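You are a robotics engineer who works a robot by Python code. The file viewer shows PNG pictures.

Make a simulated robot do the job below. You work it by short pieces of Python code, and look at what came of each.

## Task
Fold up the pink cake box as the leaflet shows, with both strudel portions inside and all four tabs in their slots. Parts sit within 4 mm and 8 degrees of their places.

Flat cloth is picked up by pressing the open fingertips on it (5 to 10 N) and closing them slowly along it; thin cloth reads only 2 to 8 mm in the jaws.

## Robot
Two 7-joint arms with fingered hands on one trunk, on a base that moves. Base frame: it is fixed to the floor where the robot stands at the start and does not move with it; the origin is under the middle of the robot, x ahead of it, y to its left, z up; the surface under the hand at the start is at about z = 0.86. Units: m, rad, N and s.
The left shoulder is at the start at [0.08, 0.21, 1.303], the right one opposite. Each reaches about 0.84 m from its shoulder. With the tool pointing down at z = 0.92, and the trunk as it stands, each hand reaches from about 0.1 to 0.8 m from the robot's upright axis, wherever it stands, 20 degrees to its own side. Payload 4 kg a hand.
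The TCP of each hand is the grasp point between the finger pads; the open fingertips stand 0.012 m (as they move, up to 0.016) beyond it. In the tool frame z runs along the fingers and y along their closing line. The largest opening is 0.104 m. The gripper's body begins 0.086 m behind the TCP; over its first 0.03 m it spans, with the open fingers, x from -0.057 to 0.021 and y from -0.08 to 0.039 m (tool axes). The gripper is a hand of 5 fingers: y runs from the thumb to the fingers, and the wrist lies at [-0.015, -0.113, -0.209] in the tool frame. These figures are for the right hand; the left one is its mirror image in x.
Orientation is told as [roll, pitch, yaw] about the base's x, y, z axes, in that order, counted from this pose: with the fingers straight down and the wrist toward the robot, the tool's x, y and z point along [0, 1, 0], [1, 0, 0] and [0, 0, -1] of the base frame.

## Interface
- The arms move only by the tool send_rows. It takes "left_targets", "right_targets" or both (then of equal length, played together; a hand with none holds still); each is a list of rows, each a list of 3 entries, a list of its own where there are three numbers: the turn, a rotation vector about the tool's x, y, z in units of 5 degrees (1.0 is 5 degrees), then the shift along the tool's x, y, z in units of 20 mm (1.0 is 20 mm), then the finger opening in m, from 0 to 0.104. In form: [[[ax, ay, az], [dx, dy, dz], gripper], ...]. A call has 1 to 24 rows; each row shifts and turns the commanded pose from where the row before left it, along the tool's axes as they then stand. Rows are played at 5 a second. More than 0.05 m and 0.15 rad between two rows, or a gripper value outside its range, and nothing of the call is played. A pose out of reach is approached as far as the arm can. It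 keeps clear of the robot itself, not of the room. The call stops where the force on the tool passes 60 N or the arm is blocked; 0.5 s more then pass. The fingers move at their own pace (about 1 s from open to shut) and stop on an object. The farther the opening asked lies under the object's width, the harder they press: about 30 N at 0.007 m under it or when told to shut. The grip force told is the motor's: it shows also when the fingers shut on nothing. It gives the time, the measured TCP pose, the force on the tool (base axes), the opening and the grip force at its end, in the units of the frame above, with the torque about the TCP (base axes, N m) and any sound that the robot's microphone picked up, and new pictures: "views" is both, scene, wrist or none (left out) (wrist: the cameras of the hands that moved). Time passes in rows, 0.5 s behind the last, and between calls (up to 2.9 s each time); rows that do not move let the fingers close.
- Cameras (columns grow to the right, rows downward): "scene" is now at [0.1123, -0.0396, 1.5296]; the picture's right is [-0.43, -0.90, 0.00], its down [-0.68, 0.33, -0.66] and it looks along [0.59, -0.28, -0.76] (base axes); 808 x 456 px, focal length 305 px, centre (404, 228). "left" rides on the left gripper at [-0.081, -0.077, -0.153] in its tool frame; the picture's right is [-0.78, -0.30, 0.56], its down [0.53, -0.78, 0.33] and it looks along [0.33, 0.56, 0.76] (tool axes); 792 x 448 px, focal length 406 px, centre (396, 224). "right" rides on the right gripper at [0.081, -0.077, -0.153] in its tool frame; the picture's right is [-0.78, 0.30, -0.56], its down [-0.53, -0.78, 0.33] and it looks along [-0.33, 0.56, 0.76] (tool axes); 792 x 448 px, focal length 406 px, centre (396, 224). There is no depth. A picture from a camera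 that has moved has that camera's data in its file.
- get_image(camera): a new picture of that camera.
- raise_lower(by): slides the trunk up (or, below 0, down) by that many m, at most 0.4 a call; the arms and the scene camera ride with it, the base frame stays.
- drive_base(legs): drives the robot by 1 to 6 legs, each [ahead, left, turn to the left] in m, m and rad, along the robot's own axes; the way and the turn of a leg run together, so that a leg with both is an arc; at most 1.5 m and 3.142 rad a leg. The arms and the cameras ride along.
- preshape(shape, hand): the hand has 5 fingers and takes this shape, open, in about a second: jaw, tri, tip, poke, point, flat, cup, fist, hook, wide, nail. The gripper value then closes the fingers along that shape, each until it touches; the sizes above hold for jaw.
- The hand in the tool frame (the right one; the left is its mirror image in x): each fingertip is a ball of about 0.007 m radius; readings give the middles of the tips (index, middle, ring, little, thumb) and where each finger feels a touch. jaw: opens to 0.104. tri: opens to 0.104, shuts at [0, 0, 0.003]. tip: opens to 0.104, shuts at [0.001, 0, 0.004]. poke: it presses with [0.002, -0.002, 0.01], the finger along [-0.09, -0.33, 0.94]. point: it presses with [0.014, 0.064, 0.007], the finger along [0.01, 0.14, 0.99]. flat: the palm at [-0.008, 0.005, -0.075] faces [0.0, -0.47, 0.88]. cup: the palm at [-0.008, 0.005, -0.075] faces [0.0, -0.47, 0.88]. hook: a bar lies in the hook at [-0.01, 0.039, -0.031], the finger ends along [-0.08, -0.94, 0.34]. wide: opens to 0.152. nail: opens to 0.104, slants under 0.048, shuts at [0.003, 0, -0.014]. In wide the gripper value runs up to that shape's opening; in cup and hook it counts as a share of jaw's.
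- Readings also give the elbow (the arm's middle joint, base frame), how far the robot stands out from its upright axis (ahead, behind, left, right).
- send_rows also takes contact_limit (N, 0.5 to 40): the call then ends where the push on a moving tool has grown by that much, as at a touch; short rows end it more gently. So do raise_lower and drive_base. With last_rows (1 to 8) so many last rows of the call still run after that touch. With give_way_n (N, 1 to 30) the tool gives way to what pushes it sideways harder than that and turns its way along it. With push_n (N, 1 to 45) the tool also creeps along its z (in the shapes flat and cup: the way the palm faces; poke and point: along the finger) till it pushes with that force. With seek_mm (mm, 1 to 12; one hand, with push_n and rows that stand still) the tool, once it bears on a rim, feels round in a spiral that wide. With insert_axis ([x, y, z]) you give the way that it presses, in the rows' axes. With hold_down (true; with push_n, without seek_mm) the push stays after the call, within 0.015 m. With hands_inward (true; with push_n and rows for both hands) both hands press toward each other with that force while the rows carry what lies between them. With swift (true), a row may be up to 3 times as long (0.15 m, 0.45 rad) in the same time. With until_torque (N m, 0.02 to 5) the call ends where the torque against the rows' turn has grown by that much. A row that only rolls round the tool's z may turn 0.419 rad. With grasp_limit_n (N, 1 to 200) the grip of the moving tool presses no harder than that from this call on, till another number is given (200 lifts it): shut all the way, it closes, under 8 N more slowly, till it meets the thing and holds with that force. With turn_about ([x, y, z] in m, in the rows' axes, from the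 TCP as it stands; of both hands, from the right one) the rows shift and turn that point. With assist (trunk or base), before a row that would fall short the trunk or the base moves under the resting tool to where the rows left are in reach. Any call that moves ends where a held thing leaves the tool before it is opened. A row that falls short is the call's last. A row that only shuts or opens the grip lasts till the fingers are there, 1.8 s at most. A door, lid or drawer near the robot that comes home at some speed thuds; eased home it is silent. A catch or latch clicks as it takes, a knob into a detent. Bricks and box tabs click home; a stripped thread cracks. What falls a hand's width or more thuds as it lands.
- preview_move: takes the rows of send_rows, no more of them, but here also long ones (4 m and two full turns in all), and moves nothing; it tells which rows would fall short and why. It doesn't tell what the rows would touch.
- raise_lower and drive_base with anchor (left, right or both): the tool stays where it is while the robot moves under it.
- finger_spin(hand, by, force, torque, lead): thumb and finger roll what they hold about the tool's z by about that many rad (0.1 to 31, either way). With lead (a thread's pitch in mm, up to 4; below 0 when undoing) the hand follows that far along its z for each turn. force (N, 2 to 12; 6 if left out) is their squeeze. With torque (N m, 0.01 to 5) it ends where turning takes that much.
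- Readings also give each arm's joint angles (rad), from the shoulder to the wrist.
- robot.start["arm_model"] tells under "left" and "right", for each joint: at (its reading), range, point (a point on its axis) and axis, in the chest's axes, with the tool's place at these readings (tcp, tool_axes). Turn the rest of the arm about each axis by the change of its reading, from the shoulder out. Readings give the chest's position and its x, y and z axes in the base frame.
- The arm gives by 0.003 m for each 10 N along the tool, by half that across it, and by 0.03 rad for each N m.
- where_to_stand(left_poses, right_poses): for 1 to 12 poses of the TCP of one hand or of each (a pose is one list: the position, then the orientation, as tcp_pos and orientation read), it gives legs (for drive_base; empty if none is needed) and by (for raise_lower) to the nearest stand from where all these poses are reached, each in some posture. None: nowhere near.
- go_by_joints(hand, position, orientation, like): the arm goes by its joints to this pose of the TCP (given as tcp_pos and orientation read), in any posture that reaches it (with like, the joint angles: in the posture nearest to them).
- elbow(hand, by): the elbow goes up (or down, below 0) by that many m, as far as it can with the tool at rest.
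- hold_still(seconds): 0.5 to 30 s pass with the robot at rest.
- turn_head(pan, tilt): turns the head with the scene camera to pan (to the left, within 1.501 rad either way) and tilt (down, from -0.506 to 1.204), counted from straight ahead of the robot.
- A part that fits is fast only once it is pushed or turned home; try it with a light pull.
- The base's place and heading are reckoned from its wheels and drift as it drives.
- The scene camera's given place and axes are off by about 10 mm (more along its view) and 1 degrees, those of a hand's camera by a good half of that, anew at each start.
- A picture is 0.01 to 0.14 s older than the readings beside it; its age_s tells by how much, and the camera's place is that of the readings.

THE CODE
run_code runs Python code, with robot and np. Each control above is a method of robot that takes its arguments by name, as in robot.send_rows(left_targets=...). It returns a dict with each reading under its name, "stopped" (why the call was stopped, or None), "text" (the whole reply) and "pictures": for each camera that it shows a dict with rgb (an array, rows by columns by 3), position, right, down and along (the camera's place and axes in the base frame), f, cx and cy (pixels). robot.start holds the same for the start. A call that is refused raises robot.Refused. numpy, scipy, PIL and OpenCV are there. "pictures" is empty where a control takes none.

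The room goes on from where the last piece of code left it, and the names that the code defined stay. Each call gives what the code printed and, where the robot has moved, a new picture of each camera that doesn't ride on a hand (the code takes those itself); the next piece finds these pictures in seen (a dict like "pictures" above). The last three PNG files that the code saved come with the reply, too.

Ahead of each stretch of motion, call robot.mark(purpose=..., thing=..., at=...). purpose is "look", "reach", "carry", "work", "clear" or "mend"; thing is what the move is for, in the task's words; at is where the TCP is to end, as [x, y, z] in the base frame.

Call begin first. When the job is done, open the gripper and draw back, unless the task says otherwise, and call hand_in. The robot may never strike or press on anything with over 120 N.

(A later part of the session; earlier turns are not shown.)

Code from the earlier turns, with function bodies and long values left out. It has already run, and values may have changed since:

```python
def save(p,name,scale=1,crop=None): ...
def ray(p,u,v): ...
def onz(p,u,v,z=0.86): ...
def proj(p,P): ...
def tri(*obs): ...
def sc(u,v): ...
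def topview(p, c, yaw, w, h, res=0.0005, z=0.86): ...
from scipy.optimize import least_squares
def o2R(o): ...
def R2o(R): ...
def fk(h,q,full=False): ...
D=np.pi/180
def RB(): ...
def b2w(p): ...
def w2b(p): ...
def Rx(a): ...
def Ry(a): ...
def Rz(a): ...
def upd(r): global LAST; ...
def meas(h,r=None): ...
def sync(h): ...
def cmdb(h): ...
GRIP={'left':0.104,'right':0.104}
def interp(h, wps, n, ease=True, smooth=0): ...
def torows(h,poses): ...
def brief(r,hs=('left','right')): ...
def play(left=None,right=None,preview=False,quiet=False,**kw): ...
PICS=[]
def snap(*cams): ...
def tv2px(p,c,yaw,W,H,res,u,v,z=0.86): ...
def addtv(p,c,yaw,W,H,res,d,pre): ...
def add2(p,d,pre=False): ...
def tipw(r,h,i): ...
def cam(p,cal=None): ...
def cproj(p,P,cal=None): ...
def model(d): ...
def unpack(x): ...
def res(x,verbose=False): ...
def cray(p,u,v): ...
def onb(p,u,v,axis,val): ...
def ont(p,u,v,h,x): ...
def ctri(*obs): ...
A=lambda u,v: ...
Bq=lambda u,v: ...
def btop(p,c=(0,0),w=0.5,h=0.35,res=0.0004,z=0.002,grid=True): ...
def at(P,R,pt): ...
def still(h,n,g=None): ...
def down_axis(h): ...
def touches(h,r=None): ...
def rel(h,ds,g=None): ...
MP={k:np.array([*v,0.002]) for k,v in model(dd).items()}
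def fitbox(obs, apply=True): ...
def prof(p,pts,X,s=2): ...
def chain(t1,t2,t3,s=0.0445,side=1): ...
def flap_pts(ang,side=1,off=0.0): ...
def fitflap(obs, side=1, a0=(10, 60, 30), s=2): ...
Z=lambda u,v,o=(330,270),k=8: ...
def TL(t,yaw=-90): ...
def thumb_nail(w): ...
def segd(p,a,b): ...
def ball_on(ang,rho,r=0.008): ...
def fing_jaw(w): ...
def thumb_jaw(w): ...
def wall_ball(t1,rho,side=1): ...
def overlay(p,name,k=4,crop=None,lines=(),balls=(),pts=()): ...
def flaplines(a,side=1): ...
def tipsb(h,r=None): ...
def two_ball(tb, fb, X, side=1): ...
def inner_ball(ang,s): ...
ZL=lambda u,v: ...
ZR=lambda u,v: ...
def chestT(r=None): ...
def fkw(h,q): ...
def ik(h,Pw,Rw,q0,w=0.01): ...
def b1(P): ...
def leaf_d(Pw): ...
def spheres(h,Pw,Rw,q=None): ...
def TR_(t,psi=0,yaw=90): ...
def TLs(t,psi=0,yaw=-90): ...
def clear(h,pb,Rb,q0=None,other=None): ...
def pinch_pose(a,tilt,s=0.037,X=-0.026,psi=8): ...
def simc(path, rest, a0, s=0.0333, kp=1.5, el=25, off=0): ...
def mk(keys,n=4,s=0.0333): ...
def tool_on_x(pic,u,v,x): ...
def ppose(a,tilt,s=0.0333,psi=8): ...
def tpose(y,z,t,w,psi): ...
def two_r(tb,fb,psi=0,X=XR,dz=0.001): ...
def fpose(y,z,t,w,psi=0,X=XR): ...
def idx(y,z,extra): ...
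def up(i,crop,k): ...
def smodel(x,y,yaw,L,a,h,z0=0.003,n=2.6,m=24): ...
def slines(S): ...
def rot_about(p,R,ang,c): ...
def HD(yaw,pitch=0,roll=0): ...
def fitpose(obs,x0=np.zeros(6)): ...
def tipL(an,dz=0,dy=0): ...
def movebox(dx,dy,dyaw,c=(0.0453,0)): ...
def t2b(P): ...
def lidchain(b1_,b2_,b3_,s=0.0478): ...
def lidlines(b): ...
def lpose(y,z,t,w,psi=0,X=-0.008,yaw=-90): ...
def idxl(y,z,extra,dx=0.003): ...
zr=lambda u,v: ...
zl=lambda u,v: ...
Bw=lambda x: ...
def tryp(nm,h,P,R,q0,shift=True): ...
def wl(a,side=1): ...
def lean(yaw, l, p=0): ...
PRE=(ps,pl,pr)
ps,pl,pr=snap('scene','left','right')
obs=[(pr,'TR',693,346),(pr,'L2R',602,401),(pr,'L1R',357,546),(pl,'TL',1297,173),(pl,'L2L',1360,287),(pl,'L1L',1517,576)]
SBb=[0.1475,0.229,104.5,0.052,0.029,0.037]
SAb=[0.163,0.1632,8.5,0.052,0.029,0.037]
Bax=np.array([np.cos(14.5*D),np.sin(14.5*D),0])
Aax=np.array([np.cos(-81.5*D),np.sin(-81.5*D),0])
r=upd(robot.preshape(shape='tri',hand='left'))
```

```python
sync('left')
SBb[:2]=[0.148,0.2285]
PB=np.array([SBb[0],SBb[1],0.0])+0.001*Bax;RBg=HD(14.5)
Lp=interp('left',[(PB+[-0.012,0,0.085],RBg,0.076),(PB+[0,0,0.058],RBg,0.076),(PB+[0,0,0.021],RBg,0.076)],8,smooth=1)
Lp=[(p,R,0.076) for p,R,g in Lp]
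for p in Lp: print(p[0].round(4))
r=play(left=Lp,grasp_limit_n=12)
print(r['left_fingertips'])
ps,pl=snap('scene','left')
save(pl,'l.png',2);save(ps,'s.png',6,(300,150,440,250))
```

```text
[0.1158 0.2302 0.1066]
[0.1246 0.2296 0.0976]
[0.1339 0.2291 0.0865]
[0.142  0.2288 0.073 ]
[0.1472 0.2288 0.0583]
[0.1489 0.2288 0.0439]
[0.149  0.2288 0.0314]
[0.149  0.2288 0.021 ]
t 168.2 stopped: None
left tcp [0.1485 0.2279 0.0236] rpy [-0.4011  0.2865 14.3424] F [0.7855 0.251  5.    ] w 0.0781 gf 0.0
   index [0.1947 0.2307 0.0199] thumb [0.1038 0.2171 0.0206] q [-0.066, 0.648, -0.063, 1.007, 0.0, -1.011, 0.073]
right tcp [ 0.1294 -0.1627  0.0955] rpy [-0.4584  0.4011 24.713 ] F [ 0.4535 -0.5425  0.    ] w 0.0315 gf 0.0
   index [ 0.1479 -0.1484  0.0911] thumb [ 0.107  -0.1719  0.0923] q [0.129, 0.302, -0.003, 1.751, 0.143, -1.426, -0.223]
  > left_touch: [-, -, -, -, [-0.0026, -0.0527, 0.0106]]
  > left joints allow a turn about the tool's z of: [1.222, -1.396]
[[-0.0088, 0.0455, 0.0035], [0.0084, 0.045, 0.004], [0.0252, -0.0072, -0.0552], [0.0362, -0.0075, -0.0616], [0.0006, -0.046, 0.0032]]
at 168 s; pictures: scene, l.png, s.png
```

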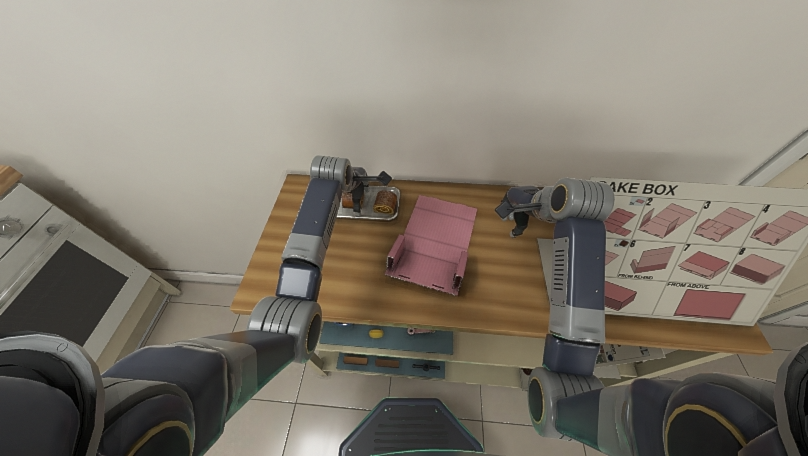

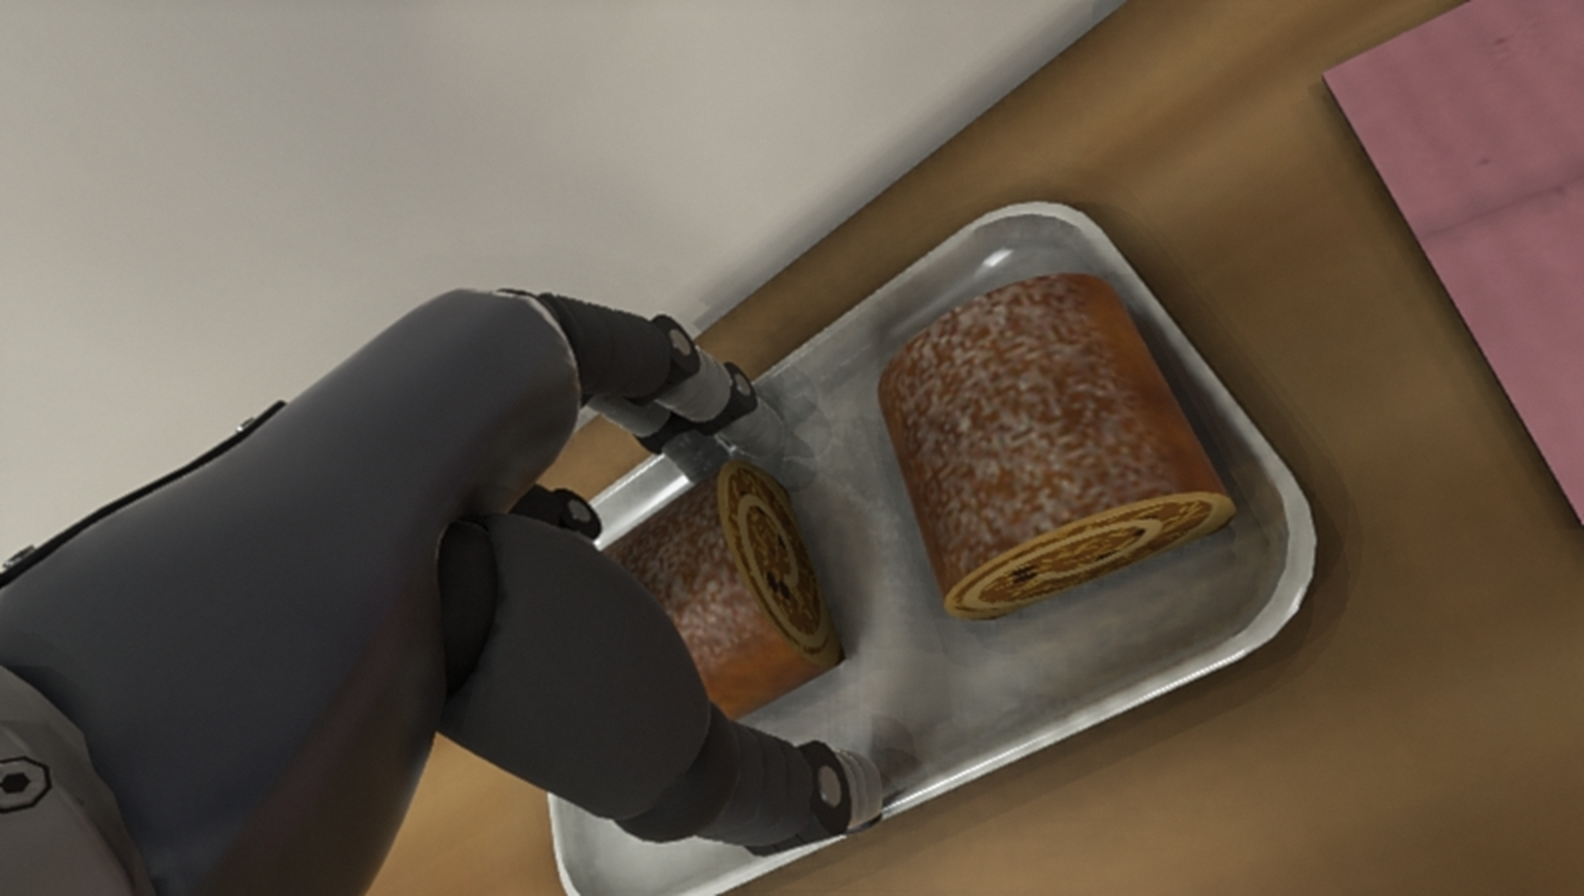

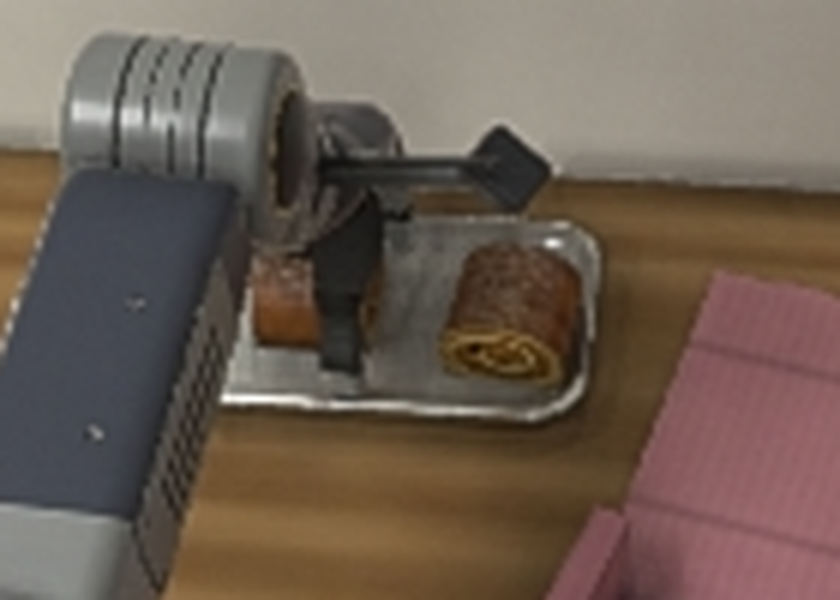

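```python
overlay(pl,'l.png',4,(270,90,670,440),lines=slines(SAb)+slines(SBb),balls=tipsb('left'))
overlay(ps,'s.png',10,(320,170,420,235),lines=slines(SAb)+slines(SBb),balls=tipsb('left'))
pp=[p for p in PICS if p['cam']=='scene'][-2]
overlay(pp,'s0.png',10,(320,170,420,235),lines=slines(SAb)+slines(SBb))
print(r['text'])
```

```text
clock: 168.2
left_tcp_pos: [0.7544, -0.1831, 0.8836]
left_orientation: [-0.007, 0.005, -0.304]
left_wrist_force: [0.8, -0.2, 5.0]
left_torque: [0.04, 0.28, -0.02]
left_width: 0.0781
left_gripper_force: 0.0
left_shape: tri
left_fingertips: [[-0.0088, 0.0455, 0.0035], [0.0084, 0.045, 0.004], [0.0252, -0.0072, -0.0552], [0.0362, -0.0075, -0.0616], [0.0006, -0.046, 0.0032]]
left_touch: [-, -, -, -, [-0.0026, -0.0527, 0.0106]]
left_joint angles: [-0.066, 0.648, -0.063, 1.007, 0.0, -1.011, 0.073]
left_elbow: [0.3732, -0.0251, 1.0507]
right_tcp_pos: [0.5325, -0.5052, 0.9555]
right_orientation: [-0.008, 0.007, -0.123]
right_wrist_force: [0.1, -0.7, 0.0]
right_torque: [0.01, 0.01, 0.01]
right_width: 0.0315
right_gripper_force: 0.0
right_shape: jaw
right_fingertips: [[0.0053, 0.0229, 0.0042], [-0.0107, 0.0231, 0.0026], [-0.0285, 0.0231, -0.0004], [-0.0416, 0.0265, -0.0117], [0.001, -0.0241, 0.0034]]
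right_joint angles: [0.129, 0.302, -0.003, 1.751, 0.143, -1.426, -0.223]
right_elbow: [0.1813, -0.4108, 1.0113]
left joints allow a turn about the tool's z of: [1.222, -1.396]
trunk travel left (down, up): [-0.677, 0.163]
robot x, y, heading: [0.0898, -0.1591, -0.241]
stands out: [0.727, 0.27, 0.278, 0.293]
chest position: [0.0896, -0.162, 1.3018]
chest axes: [[0.9701, -0.2426, -0.002], [0.2426, 0.9701, 0.0004], [0.0018, -0.0008, 1.0]]
head pan, tilt: [0.002, 0.948]
at 168 s; pictures: l.png, s.png, s0.png
```

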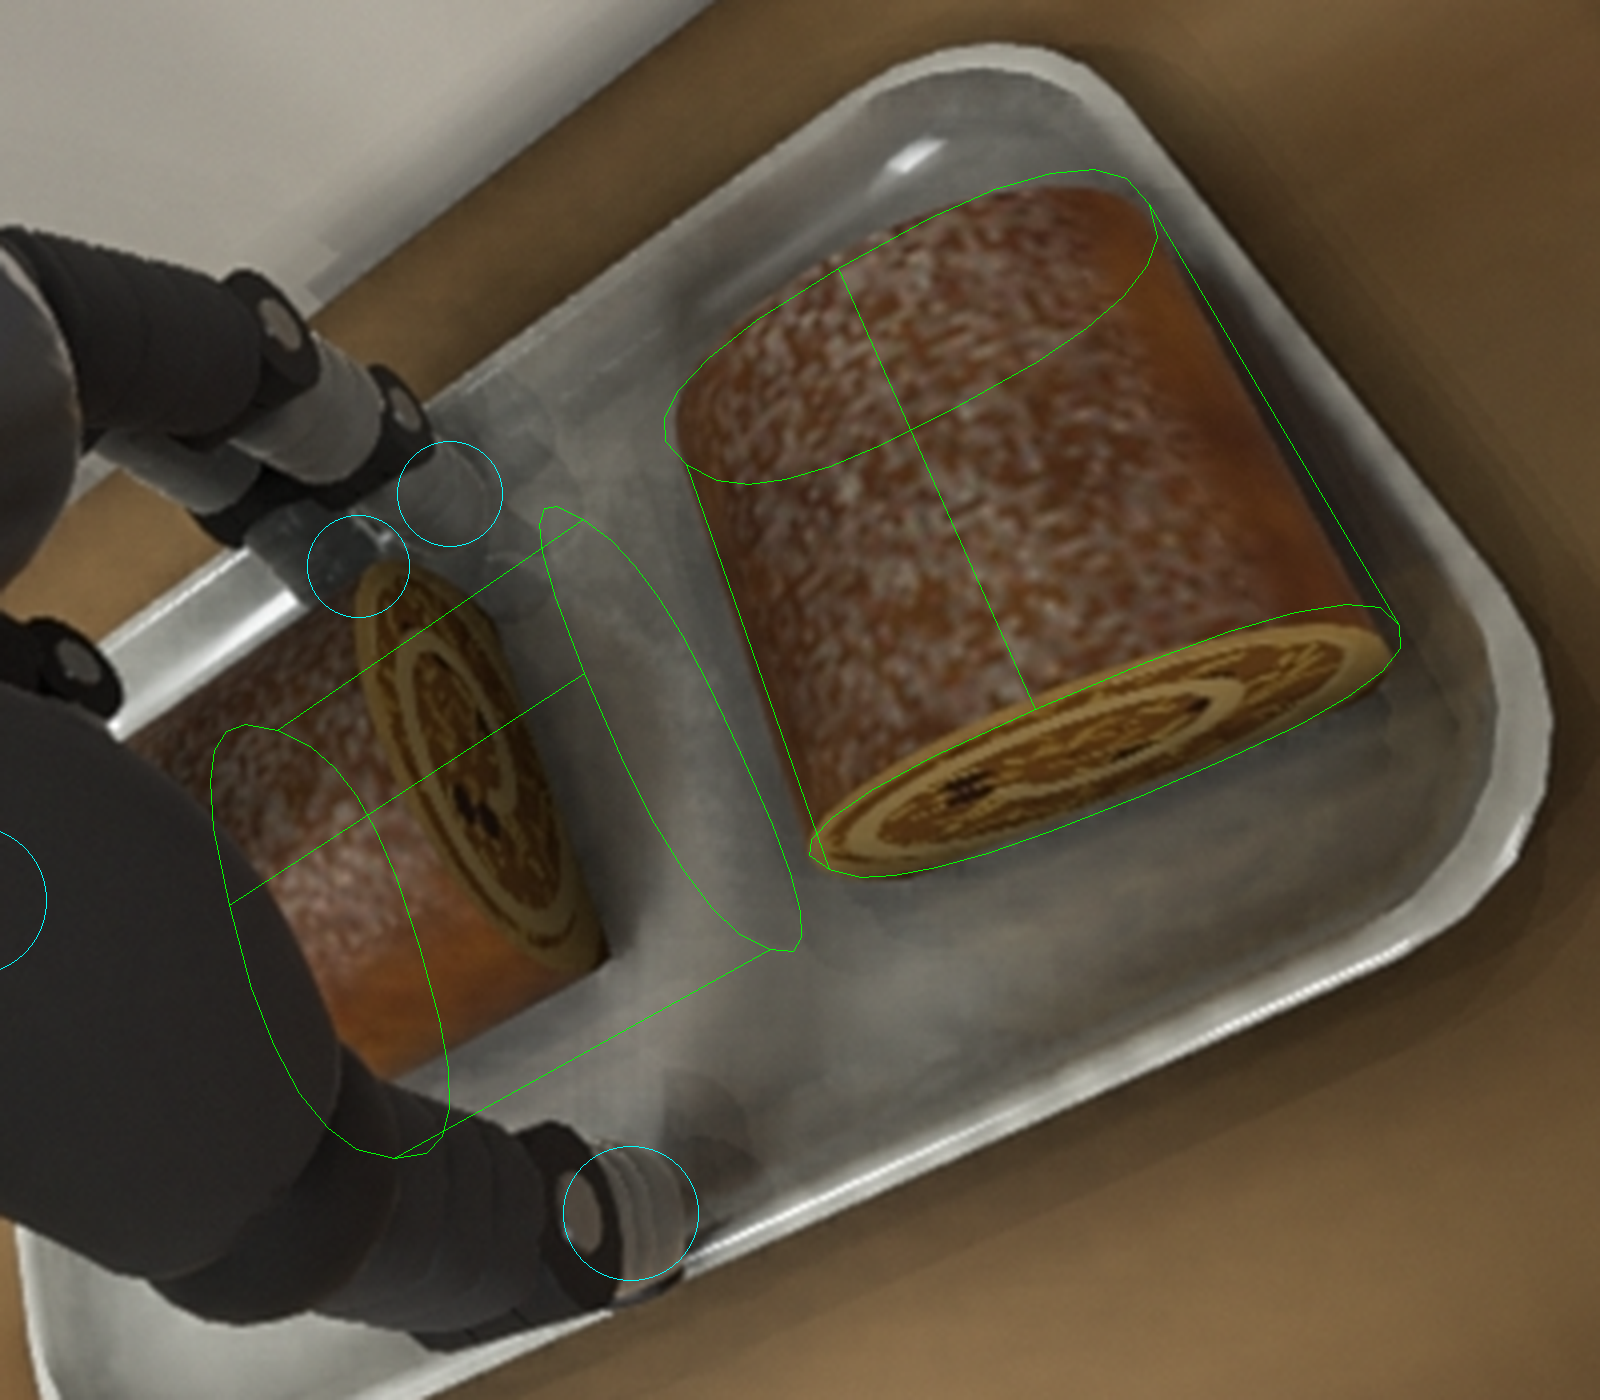

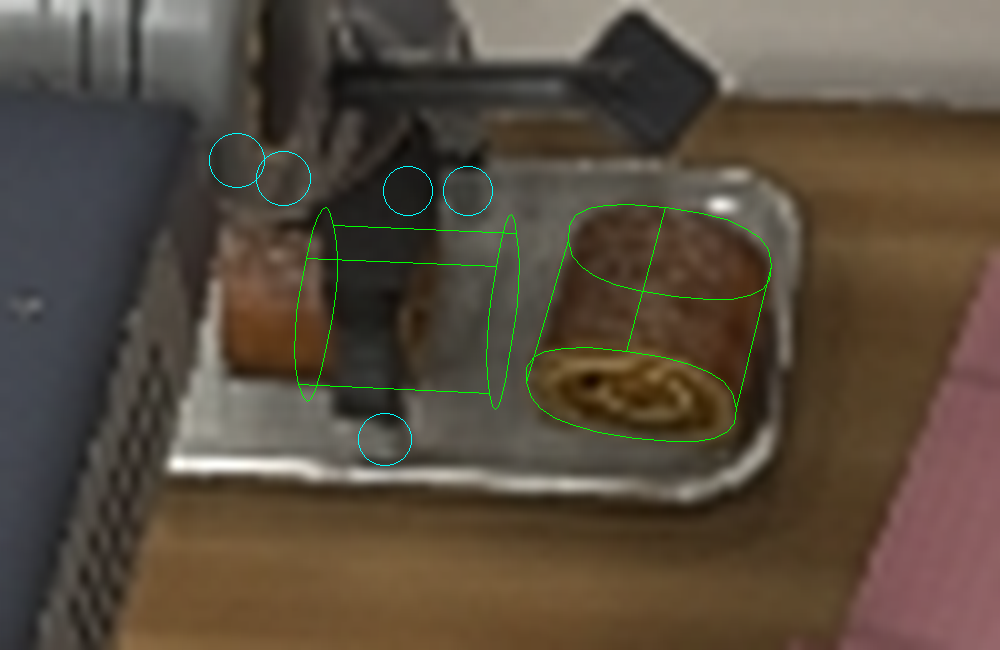

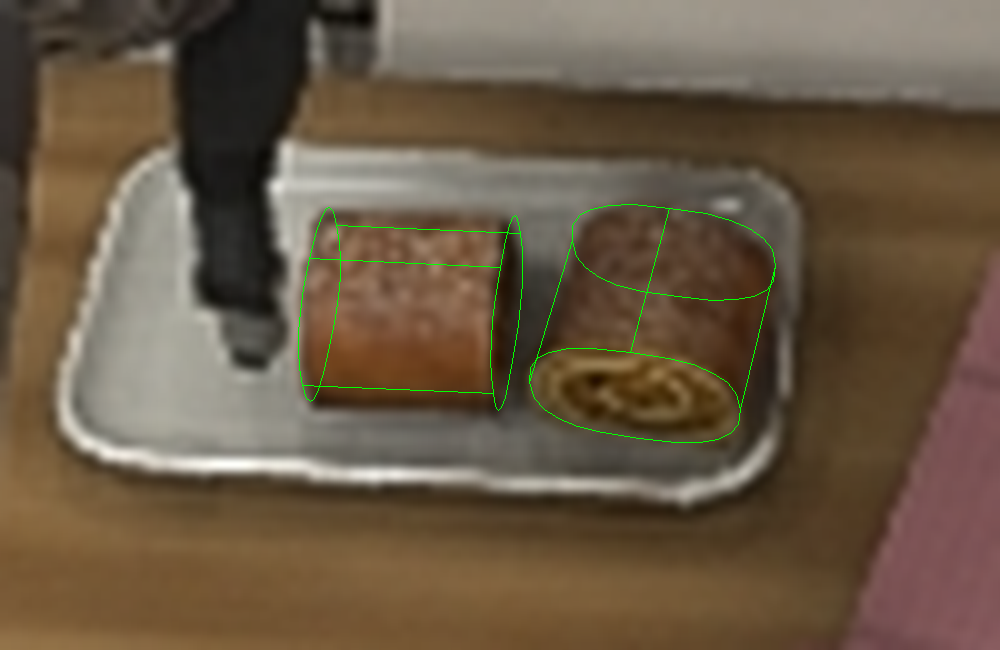

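```python
def sfit(S0,obs,free=(0,1,2)):
    # obs: (pic, end index, [(u,v) 1x px on that end face's outline])
    def f(x):
        S=list(S0)
        for i,k in enumerate(free): S[k]=x[i]
        E=smodel(*S,m=240);out=[]
        for p,e,pts in obs:
            if e=='hull':
                import scipy.spatial as ss
                Q=np.vstack([cproj(p,np.array([b2w(P) for P in E[j]])) for j in (0,1)]);H=ss.ConvexHull(Q)
                out+=[(H.equations[:,:2]@np.array(t)+H.equations[:,2]).max() for t in pts]
            else:
                import scipy.spatial as ss
                Q=cproj(p,np.array([b2w(P) for P in E[e]]));H=ss.ConvexHull(Q)
                out+=[(H.equations[:,:2]@np.array(t)+H.equations[:,2]).max() for t in pts]
        return np.array(out)
    s=least_squares(f,[S0[k] for k in free],x_scale=[1 if k==2 else 0.001 for k in free],diff_step=1e-3)
    S=list(S0)
    for i,k in enumerate(free): S[k]=float(s.x[i])
    print(np.round(S,4),s.fun.round(1));return S
z4=lambda L,o=(270,90),k=4:[(o[0]+u/k,o[1]+v/k) for u,v in L]
SB2=sfit([0.15,0.249,104.5,0.052,0.029,0.037],[(pl,0,z4([(385,562),(355,620),(375,720),(440,850),(510,945),(570,970),(607,950),(570,820),(500,635),(440,580)])),(pl,'hull',z4([(390,1078),(480,1028),(130,738),(240,665)]))])
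overlay(pl,'l.png',4,(270,190,470,440),lines=slines(SB2),balls=tipsb('left'))
overlay(ps,'s.png',10,(320,170,420,235),lines=slines(SB2))
```

```text
[  0.1508   0.2545 105.297    0.052    0.029    0.037 ] [-1.5  0.9  2.9  0.  -0.1 -0.5  1.7 -0.6  3.1  1.  -2.  -1.2 -1.2 -2.8]
at 168 s; pictures: l.png, s.png
```

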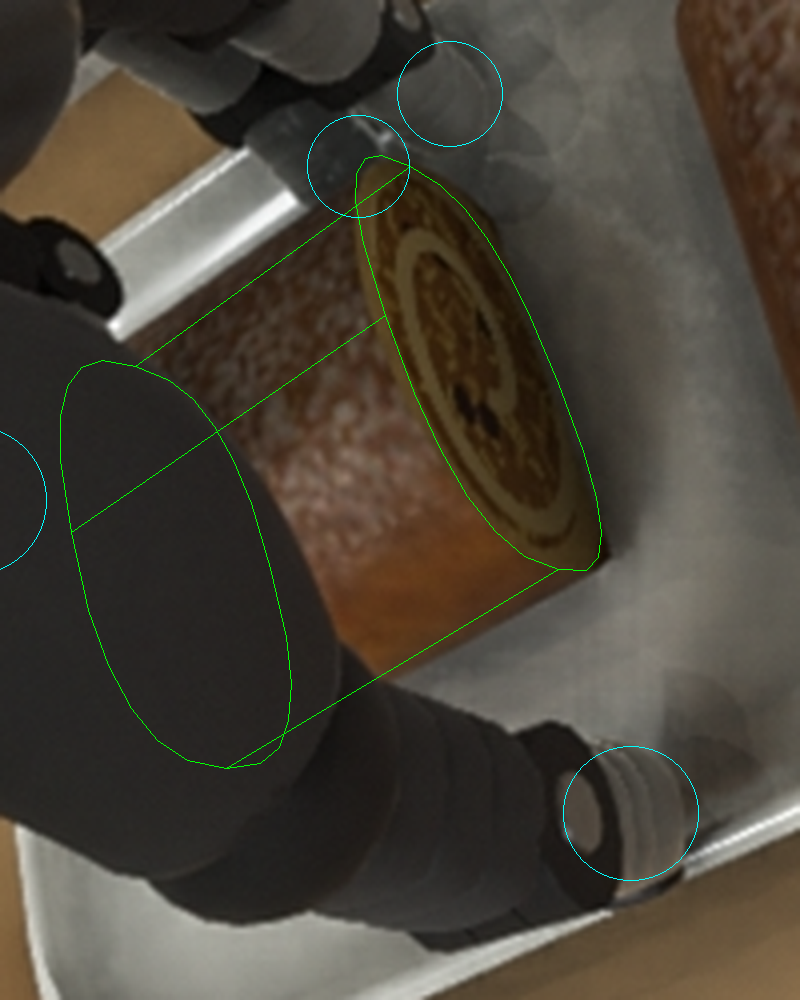

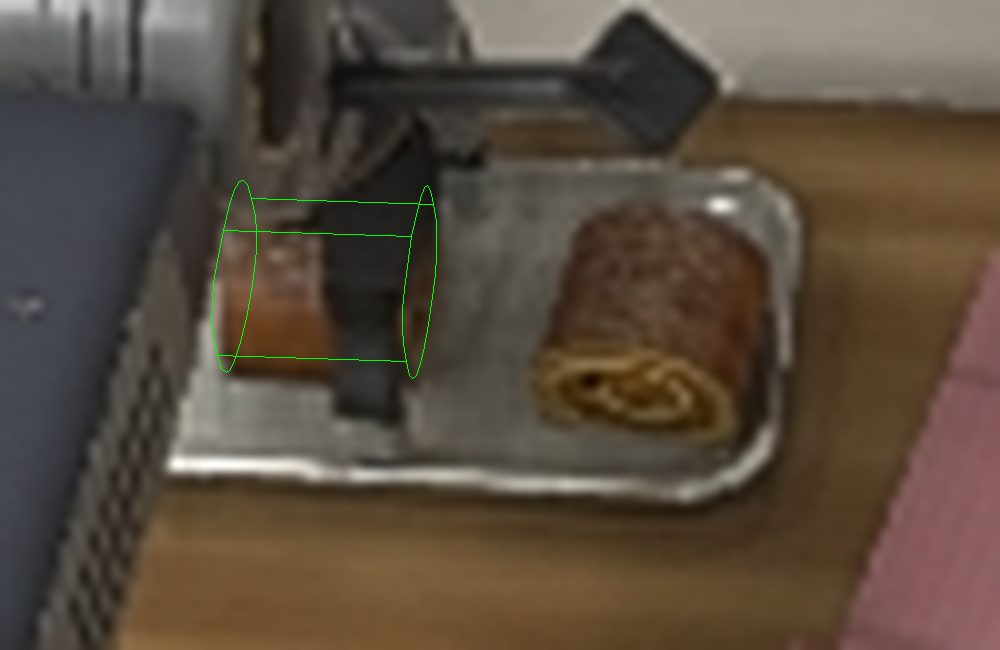

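```python
SBb=[0.1505,0.254,105,0.052,0.029,0.037]
PB=np.array([SBb[0],SBb[1],0.0]);RBg=HD(15);Bax=RBg[:,1]
p0,_=cmdb('left')
robot.mark(purpose='mend',thing='strudel portion',at=b2w(PB+[0,0,0.021]).tolist())
p1=np.array([p0[0],p0[1],0.0245])+0.006*Bax
p2=PB-0.017*RBg[:,0]+[0,0,0.0235]
Lp=[(p1,RBg,0.076),(p2,RBg,0.076),(PB-0.007*RBg[:,0]+[0,0,0.022],RBg,0.076),(PB+[0,0,0.021],RBg,0.076)]
r=play(left=Lp)
print(r['left_fingertips'])
ps,pl=snap('scene','left')
overlay(pl,'l.png',4,(270,140,520,440),lines=slines(SBb),balls=tipsb('left'))
overlay(ps,'s.png',10,(320,170,420,235),lines=slines(SBb))
```

```text
t 169.3 stopped: None
left tcp [0.1501 0.2513 0.0212] rpy [ 0.1719  0.     14.8581] F [0.3401 0.2105 0.4   ] w 0.0766 gf 0.0
   index [0.1964 0.2545 0.0177] thumb [0.1055 0.2396 0.0173] q [-0.028, 0.665, -0.054, 0.97, 0.014, -0.983, 0.028]
right tcp [ 0.1297 -0.1623  0.0954] rpy [-0.4584  0.4011 24.713 ] F [ 0.1255 -0.3927  0.3   ] w 0.0315 gf 0.0
   index [ 0.1482 -0.1479  0.091 ] thumb [ 0.1074 -0.1715  0.0922] q [0.129, 0.302, -0.003, 1.752, 0.143, -1.428, -0.223]
  > left joints allow a turn about the tool's z of: [1.047, -1.396]
[[-0.0088, 0.0455, 0.0035], [0.0084, 0.045, 0.004], [0.0252, -0.0072, -0.0552], [0.0362, -0.0075, -0.0616], [0.0001, -0.0461, 0.0039]]
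at 169 s; pictures: scene, l.png, s.png
```

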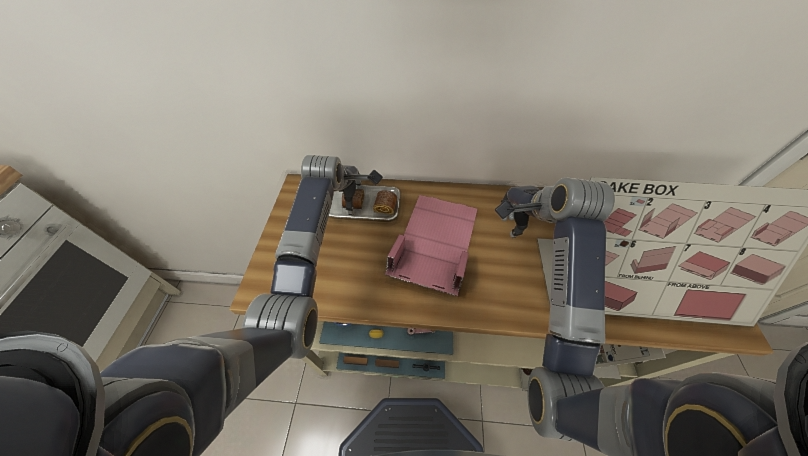

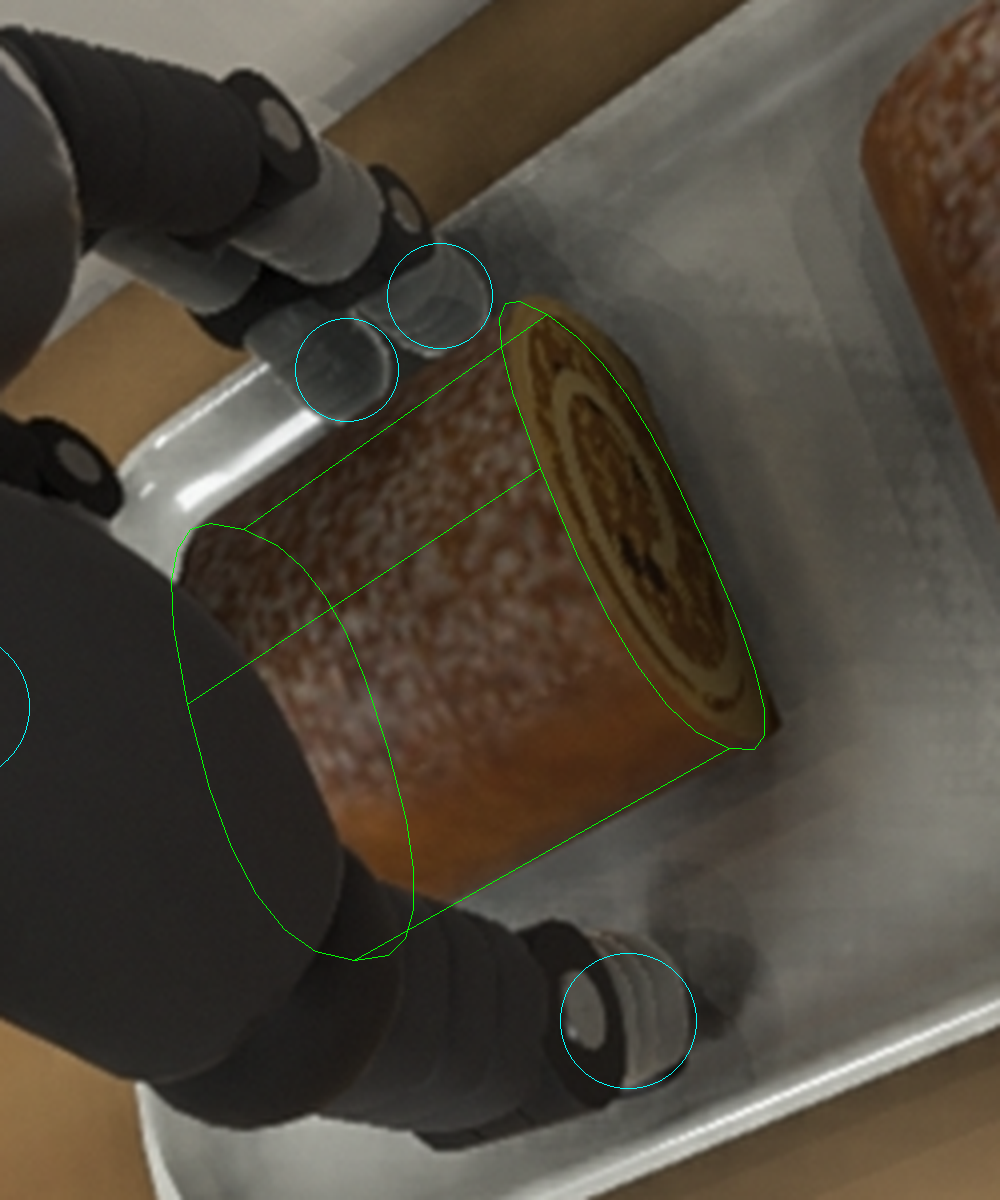

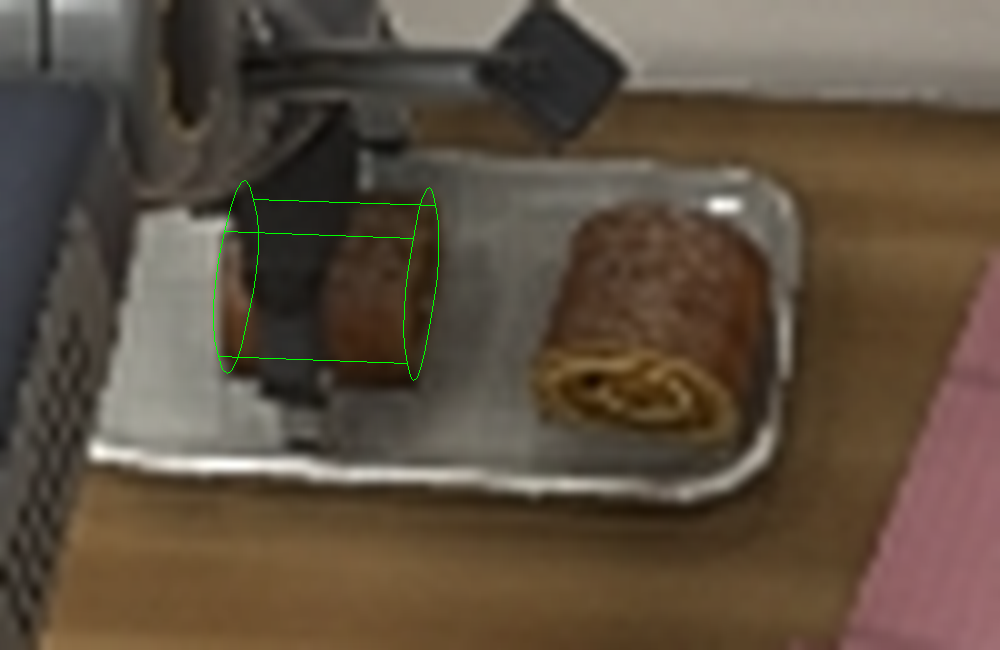

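```python
robot.mark(purpose='reach',thing='strudel portion',at=b2w(PB+[0,0,0.021]).tolist())
r=play(left=still('left',2,0.04),grasp_limit_n=5)
print(r['left_fingertips'])
pl=snap('left')
overlay(pl,'l.png',4,(270,140,520,440),lines=slines(SBb),balls=tipsb('left'))
```

```text
t 170.6 stopped: None
left tcp [0.1509 0.2525 0.0201] rpy [ 0.1719  0.     14.8581] F [ 0.0202 -0.2227 -0.2   ] w 0.0526 gf 5.5
   index [0.185  0.2541 0.0164] thumb [0.1166 0.2438 0.0161] q [-0.026, 0.663, -0.054, 0.97, 0.014, -0.983, 0.026]
right tcp [ 0.1298 -0.1623  0.0954] rpy [-0.4584  0.5157 24.713 ] F [-0.4413  0.9029  1.    ] w 0.0315 gf 0.1
   index [ 0.1484 -0.148   0.091 ] thumb [ 0.1075 -0.1715  0.0922] q [0.129, 0.302, -0.003, 1.752, 0.143, -1.428, -0.223]
  > left_mean force: [0.23, 0.14, 0.01]
  > left_touch: [[-0.008, 0.0271, 0.0038], [0.0095, 0.0266, 0.0041], -, -, [0.0008, -0.0295, 0.004]]
  > right_mean force: [0.04, 0.24, -0.1]
  > left joints allow a turn about the tool's z of: [1.047, -1.396]
[[-0.0072, 0.0334, 0.0037], [0.0084, 0.0332, 0.0039], [0.0249, -0.0071, -0.0604], [0.036, -0.0074, -0.066], [0.0004, -0.0354, 0.004]]
at 171 s; pictures: scene, l.png
```

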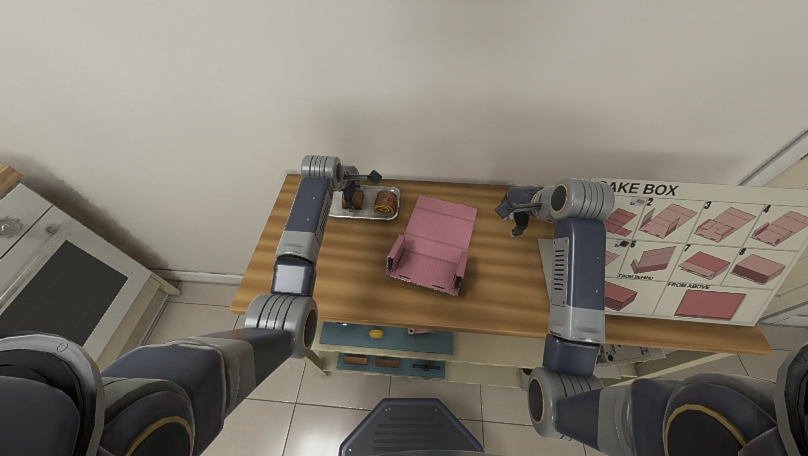

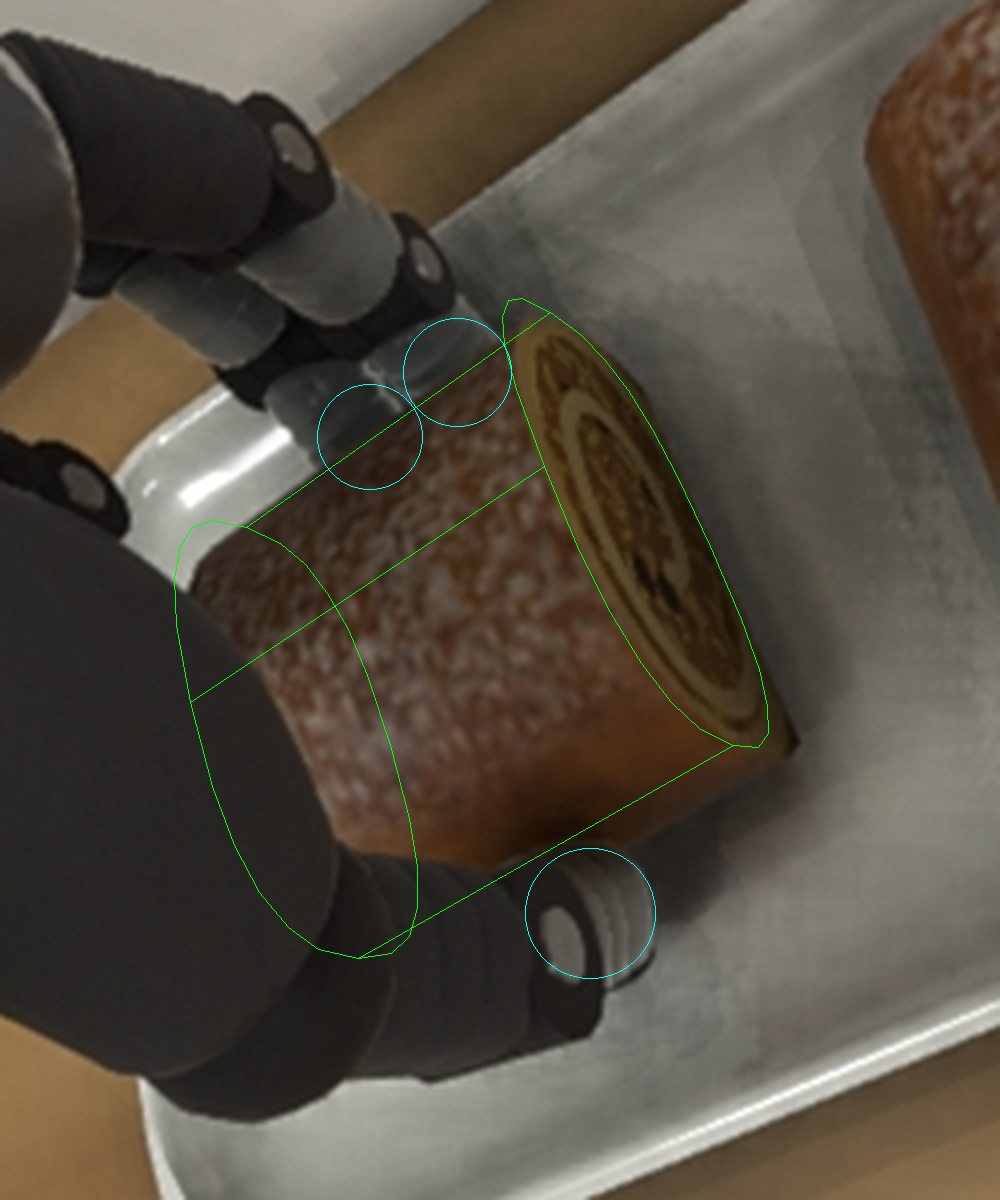

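```python
p0,_=cmdb('left');g=0.04
Lp=interp('left',[(p0+[-0.004,-0.002,0.05],RBg,g),([0.115,0.20,0.105],HD(12),g),([0.015,0.03,0.112],HD(3),g),([0.001,-0.026,0.09],HD(0),g),([0.001,-0.032,0.062],HD(0),g)],17,smooth=2)
q=None
for a in Lp:
    c=clear('left',a[0],a[1],q);q=c[0];print(a[0].round(3),c[1:4],q)
play(left=Lp,preview=True)
```

```text
[0.149 0.253 0.038] (np.float64(0.0), 'hands', np.float64(0.223)) [-0.03  0.68 -0.05  1.    0.01 -1.03  0.03]
[0.147 0.25  0.055] (np.float64(0.0), 'hands', np.float64(0.216)) [-0.03  0.68 -0.05  1.06  0.01 -1.09  0.03]
[0.141 0.243 0.071] (np.float64(0.0), 'hands', np.float64(0.206)) [-0.04  0.67 -0.05  1.13  0.01 -1.15  0.04]
[0.133 0.229 0.085] (np.float64(0.0), 'hands', np.float64(0.191)) [-0.06  0.65 -0.06  1.21  0.01 -1.21  0.05]
[0.121 0.21  0.095] (np.float64(0.0), 'hands', np.float64(0.171)) [-0.08  0.62 -0.07  1.3   0.   -1.27  0.06]
[0.108 0.189 0.103] (np.float64(0.0), 'hands', np.float64(0.149)) [-0.11  0.58 -0.08  1.38 -0.01 -1.32  0.08]
[0.094 0.165 0.106] (np.float64(0.0), 'hands', np.float64(0.125)) [-0.14  0.54 -0.1   1.46 -0.02 -1.35  0.11]
[0.08  0.14  0.107] (np.float64(0.0), 'hands', np.float64(0.102)) [-0.18  0.49 -0.12  1.54 -0.03 -1.38  0.14]
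[0.065 0.115 0.108] (np.float64(0.0), 'hands', np.float64(0.081)) [-0.22  0.45 -0.14  1.6  -0.05 -1.41  0.18]
[0.05 0.09 0.11] (np.float64(0.0), 'hands', np.float64(0.063)) [-0.26  0.41 -0.17  1.66 -0.07 -1.44  0.22]
[0.036 0.066 0.11 ] (np.float64(0.0), 'hands', np.float64(0.05)) [-0.3   0.38 -0.2   1.71 -0.1  -1.46  0.26]
[0.024 0.042 0.109] (np.float64(0.0), 'hands', np.float64(0.041)) [-0.34  0.36 -0.22  1.74 -0.12 -1.47  0.3 ]
[0.014 0.02  0.106] (np.float64(0.0), 'hands', np.float64(0.037)) [-0.38  0.34 -0.25  1.75 -0.14 -1.47  0.35]
[ 0.008 -0.     0.099] (np.float64(0.0), 'hands', np.float64(0.035)) [-0.42  0.33 -0.28  1.74 -0.16 -1.46  0.39]
[ 0.004 -0.016  0.089] (np.float64(0.0), 'hands', np.float64(0.036)) [-0.44  0.32 -0.3   1.72 -0.18 -1.43  0.42]
[ 0.002 -0.026  0.077] (np.float64(0.0), 'hands', np.float64(0.038)) [-0.46  0.3  -0.31  1.69 -0.19 -1.4   0.45]
[ 0.001 -0.032  0.062] (np.float64(0.0), 'hands', np.float64(0.042)) [-0.47  0.28 -0.32  1.66 -0.21 -1.35  0.48]
every row is in reach
left fingertips at the last pose, as now bent (base frame): [[0.516, -0.351, 0.919], [0.525, -0.336, 0.919], [0.499, -0.302, 0.983], [0.505, -0.292, 0.989], [0.461, -0.308, 0.92]]
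at 171 s; pictures: scene
```

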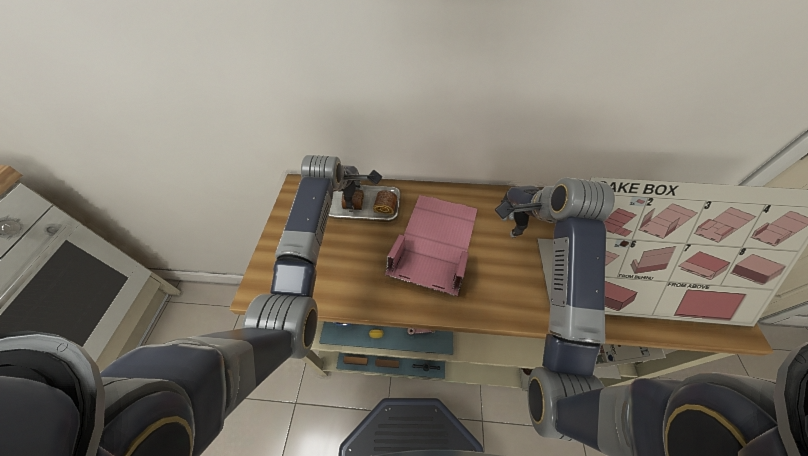

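```python
robot.mark(purpose='carry',thing='strudel portion',at=b2w([0.001,-0.032,0.0195]).tolist())
r=play(left=Lp)
ps,pl=snap('scene','left')
save(pl,'l.png',2);save(ps,'s.png',6,(370,180,510,320))
```

```text
t 175.2 stopped: None
left tcp [ 0.0015 -0.0298  0.0624] rpy [-0.0573  0.1719  0.305 ] F [ 0.2105 -0.3401 -1.6   ] w 0.0522 gf 5.5
   index [ 0.0344 -0.0381  0.0589] thumb [-0.0334 -0.0301  0.0595] q [-0.468, 0.276, -0.314, 1.669, -0.209, -1.354, 0.476]
right tcp [ 0.1299 -0.1627  0.0952] rpy [-0.4584  0.5157 24.713 ] F [0.5628 0.2308 0.4   ] w 0.0315 gf 0.0
   index [ 0.1485 -0.1484  0.0908] thumb [ 0.1076 -0.1719  0.092 ] q [0.129, 0.302, -0.003, 1.749, 0.143, -1.428, -0.223]
  > left_touch: [[-0.0094, 0.0277, 0.0047], [0.0087, 0.0281, 0.0052], -, -, [-0.0005, -0.0295, 0.0045]]
  > left joints allow a turn about the tool's z of: [3.491, -2.793]
at 175 s; pictures: scene, l.png, s.png
```

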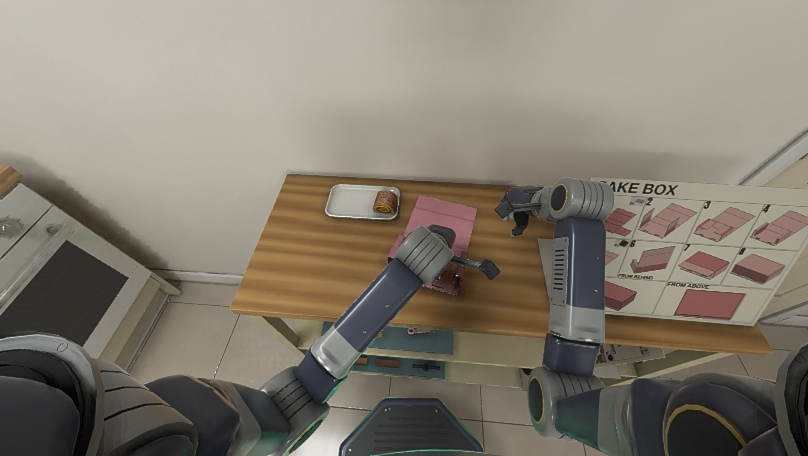

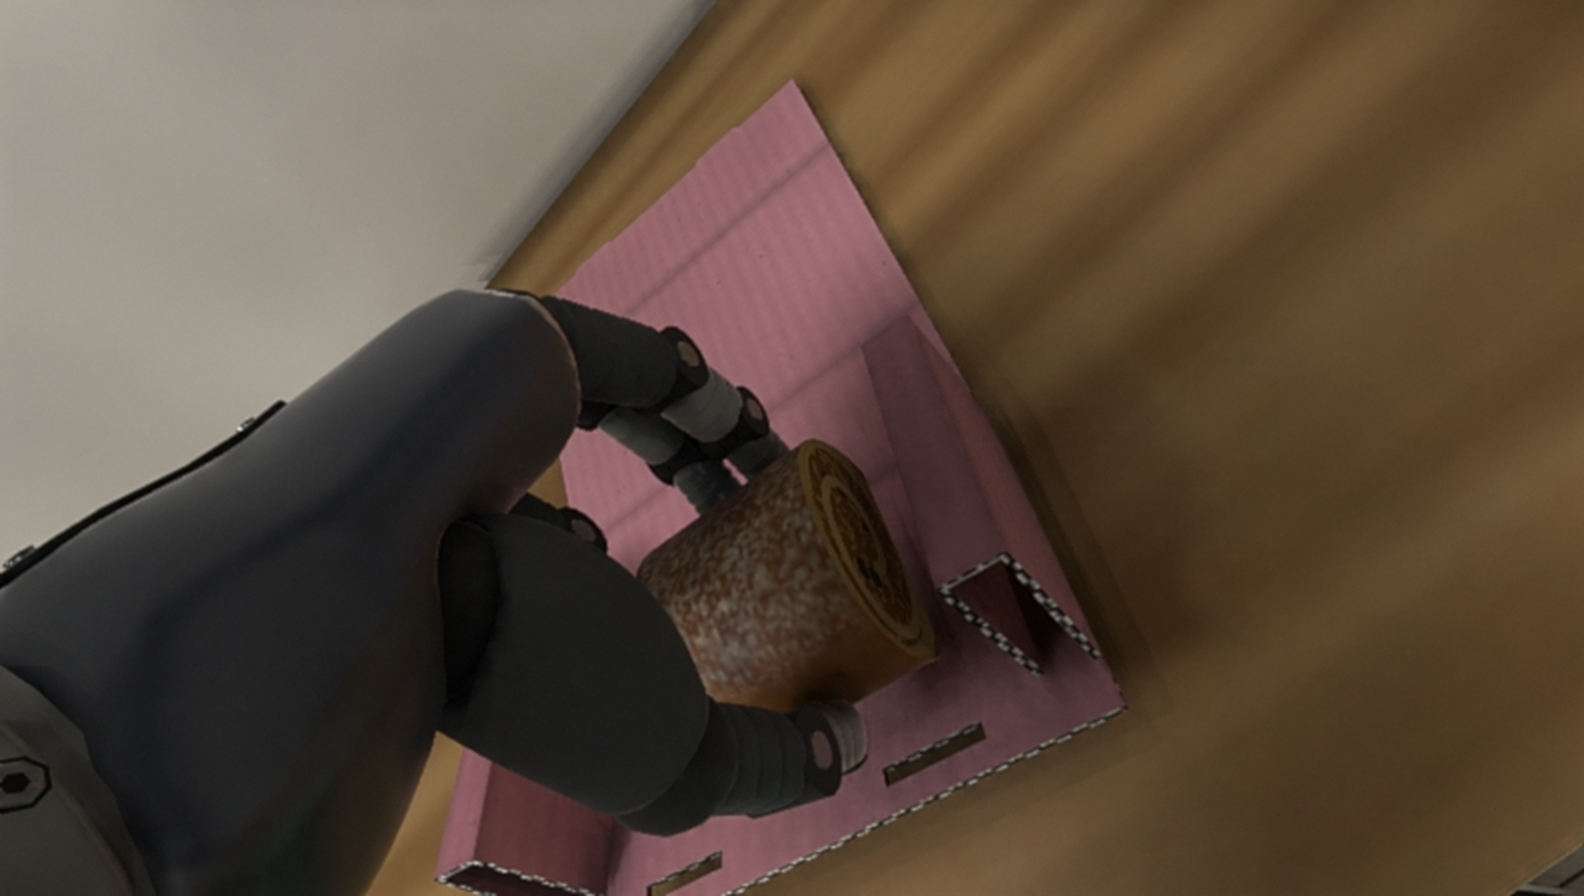

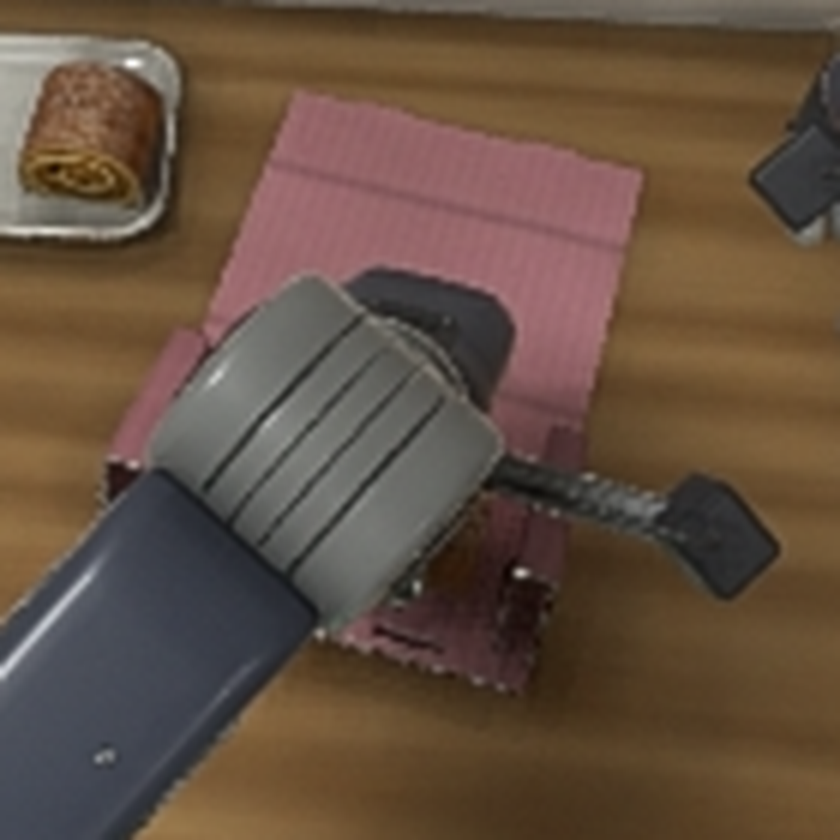

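```python
x=fitpose([(pl,'FR',1125,704),(pl,'SFR',934,753),(pl,'RRF',1098,655),(pl,(-0.0432,-0.084,0.0455),1006,556),(pl,(-0.043,-0.0695,0.0455),943,590),(pl,(-0.043,0.084,0.0455),438,880)],np.array([0,0,0,0,0.28,0]))
fitbox([(pl,'TR',794,80),(pl,'L2R',831,145),(pl,'L1R',921,306)],apply=False)
pm,Rm=meas('left')
def slz(S,z0):
    A,B=smodel(*S,z0=z0);return [list(A),list(B)]+[[A[i],B[i]] for i in (0,6,12)]
overlay(pl,'l.png',5,(290,190,520,420),lines=slz([pm[0]-0.001,pm[1],90,0.052,0.029,0.037],pm[2]-0.017),balls=tipsb('left'))
```

```text
[-0.001   0.0032 -0.0033] [ 1.4 20.4  0.7] [-1.1 -1.   0.1 -0.3  1.3  1.1  0.2 -0.3 -0.3  0.5 -0.1  0.1]
shift [-0.0015  0.0021  0.    ] dyaw -0.2932092778499101 res [ 0.5  0.4  0.   0.2 -0.3 -0.4]
at 175 s; pictures: l.png
```

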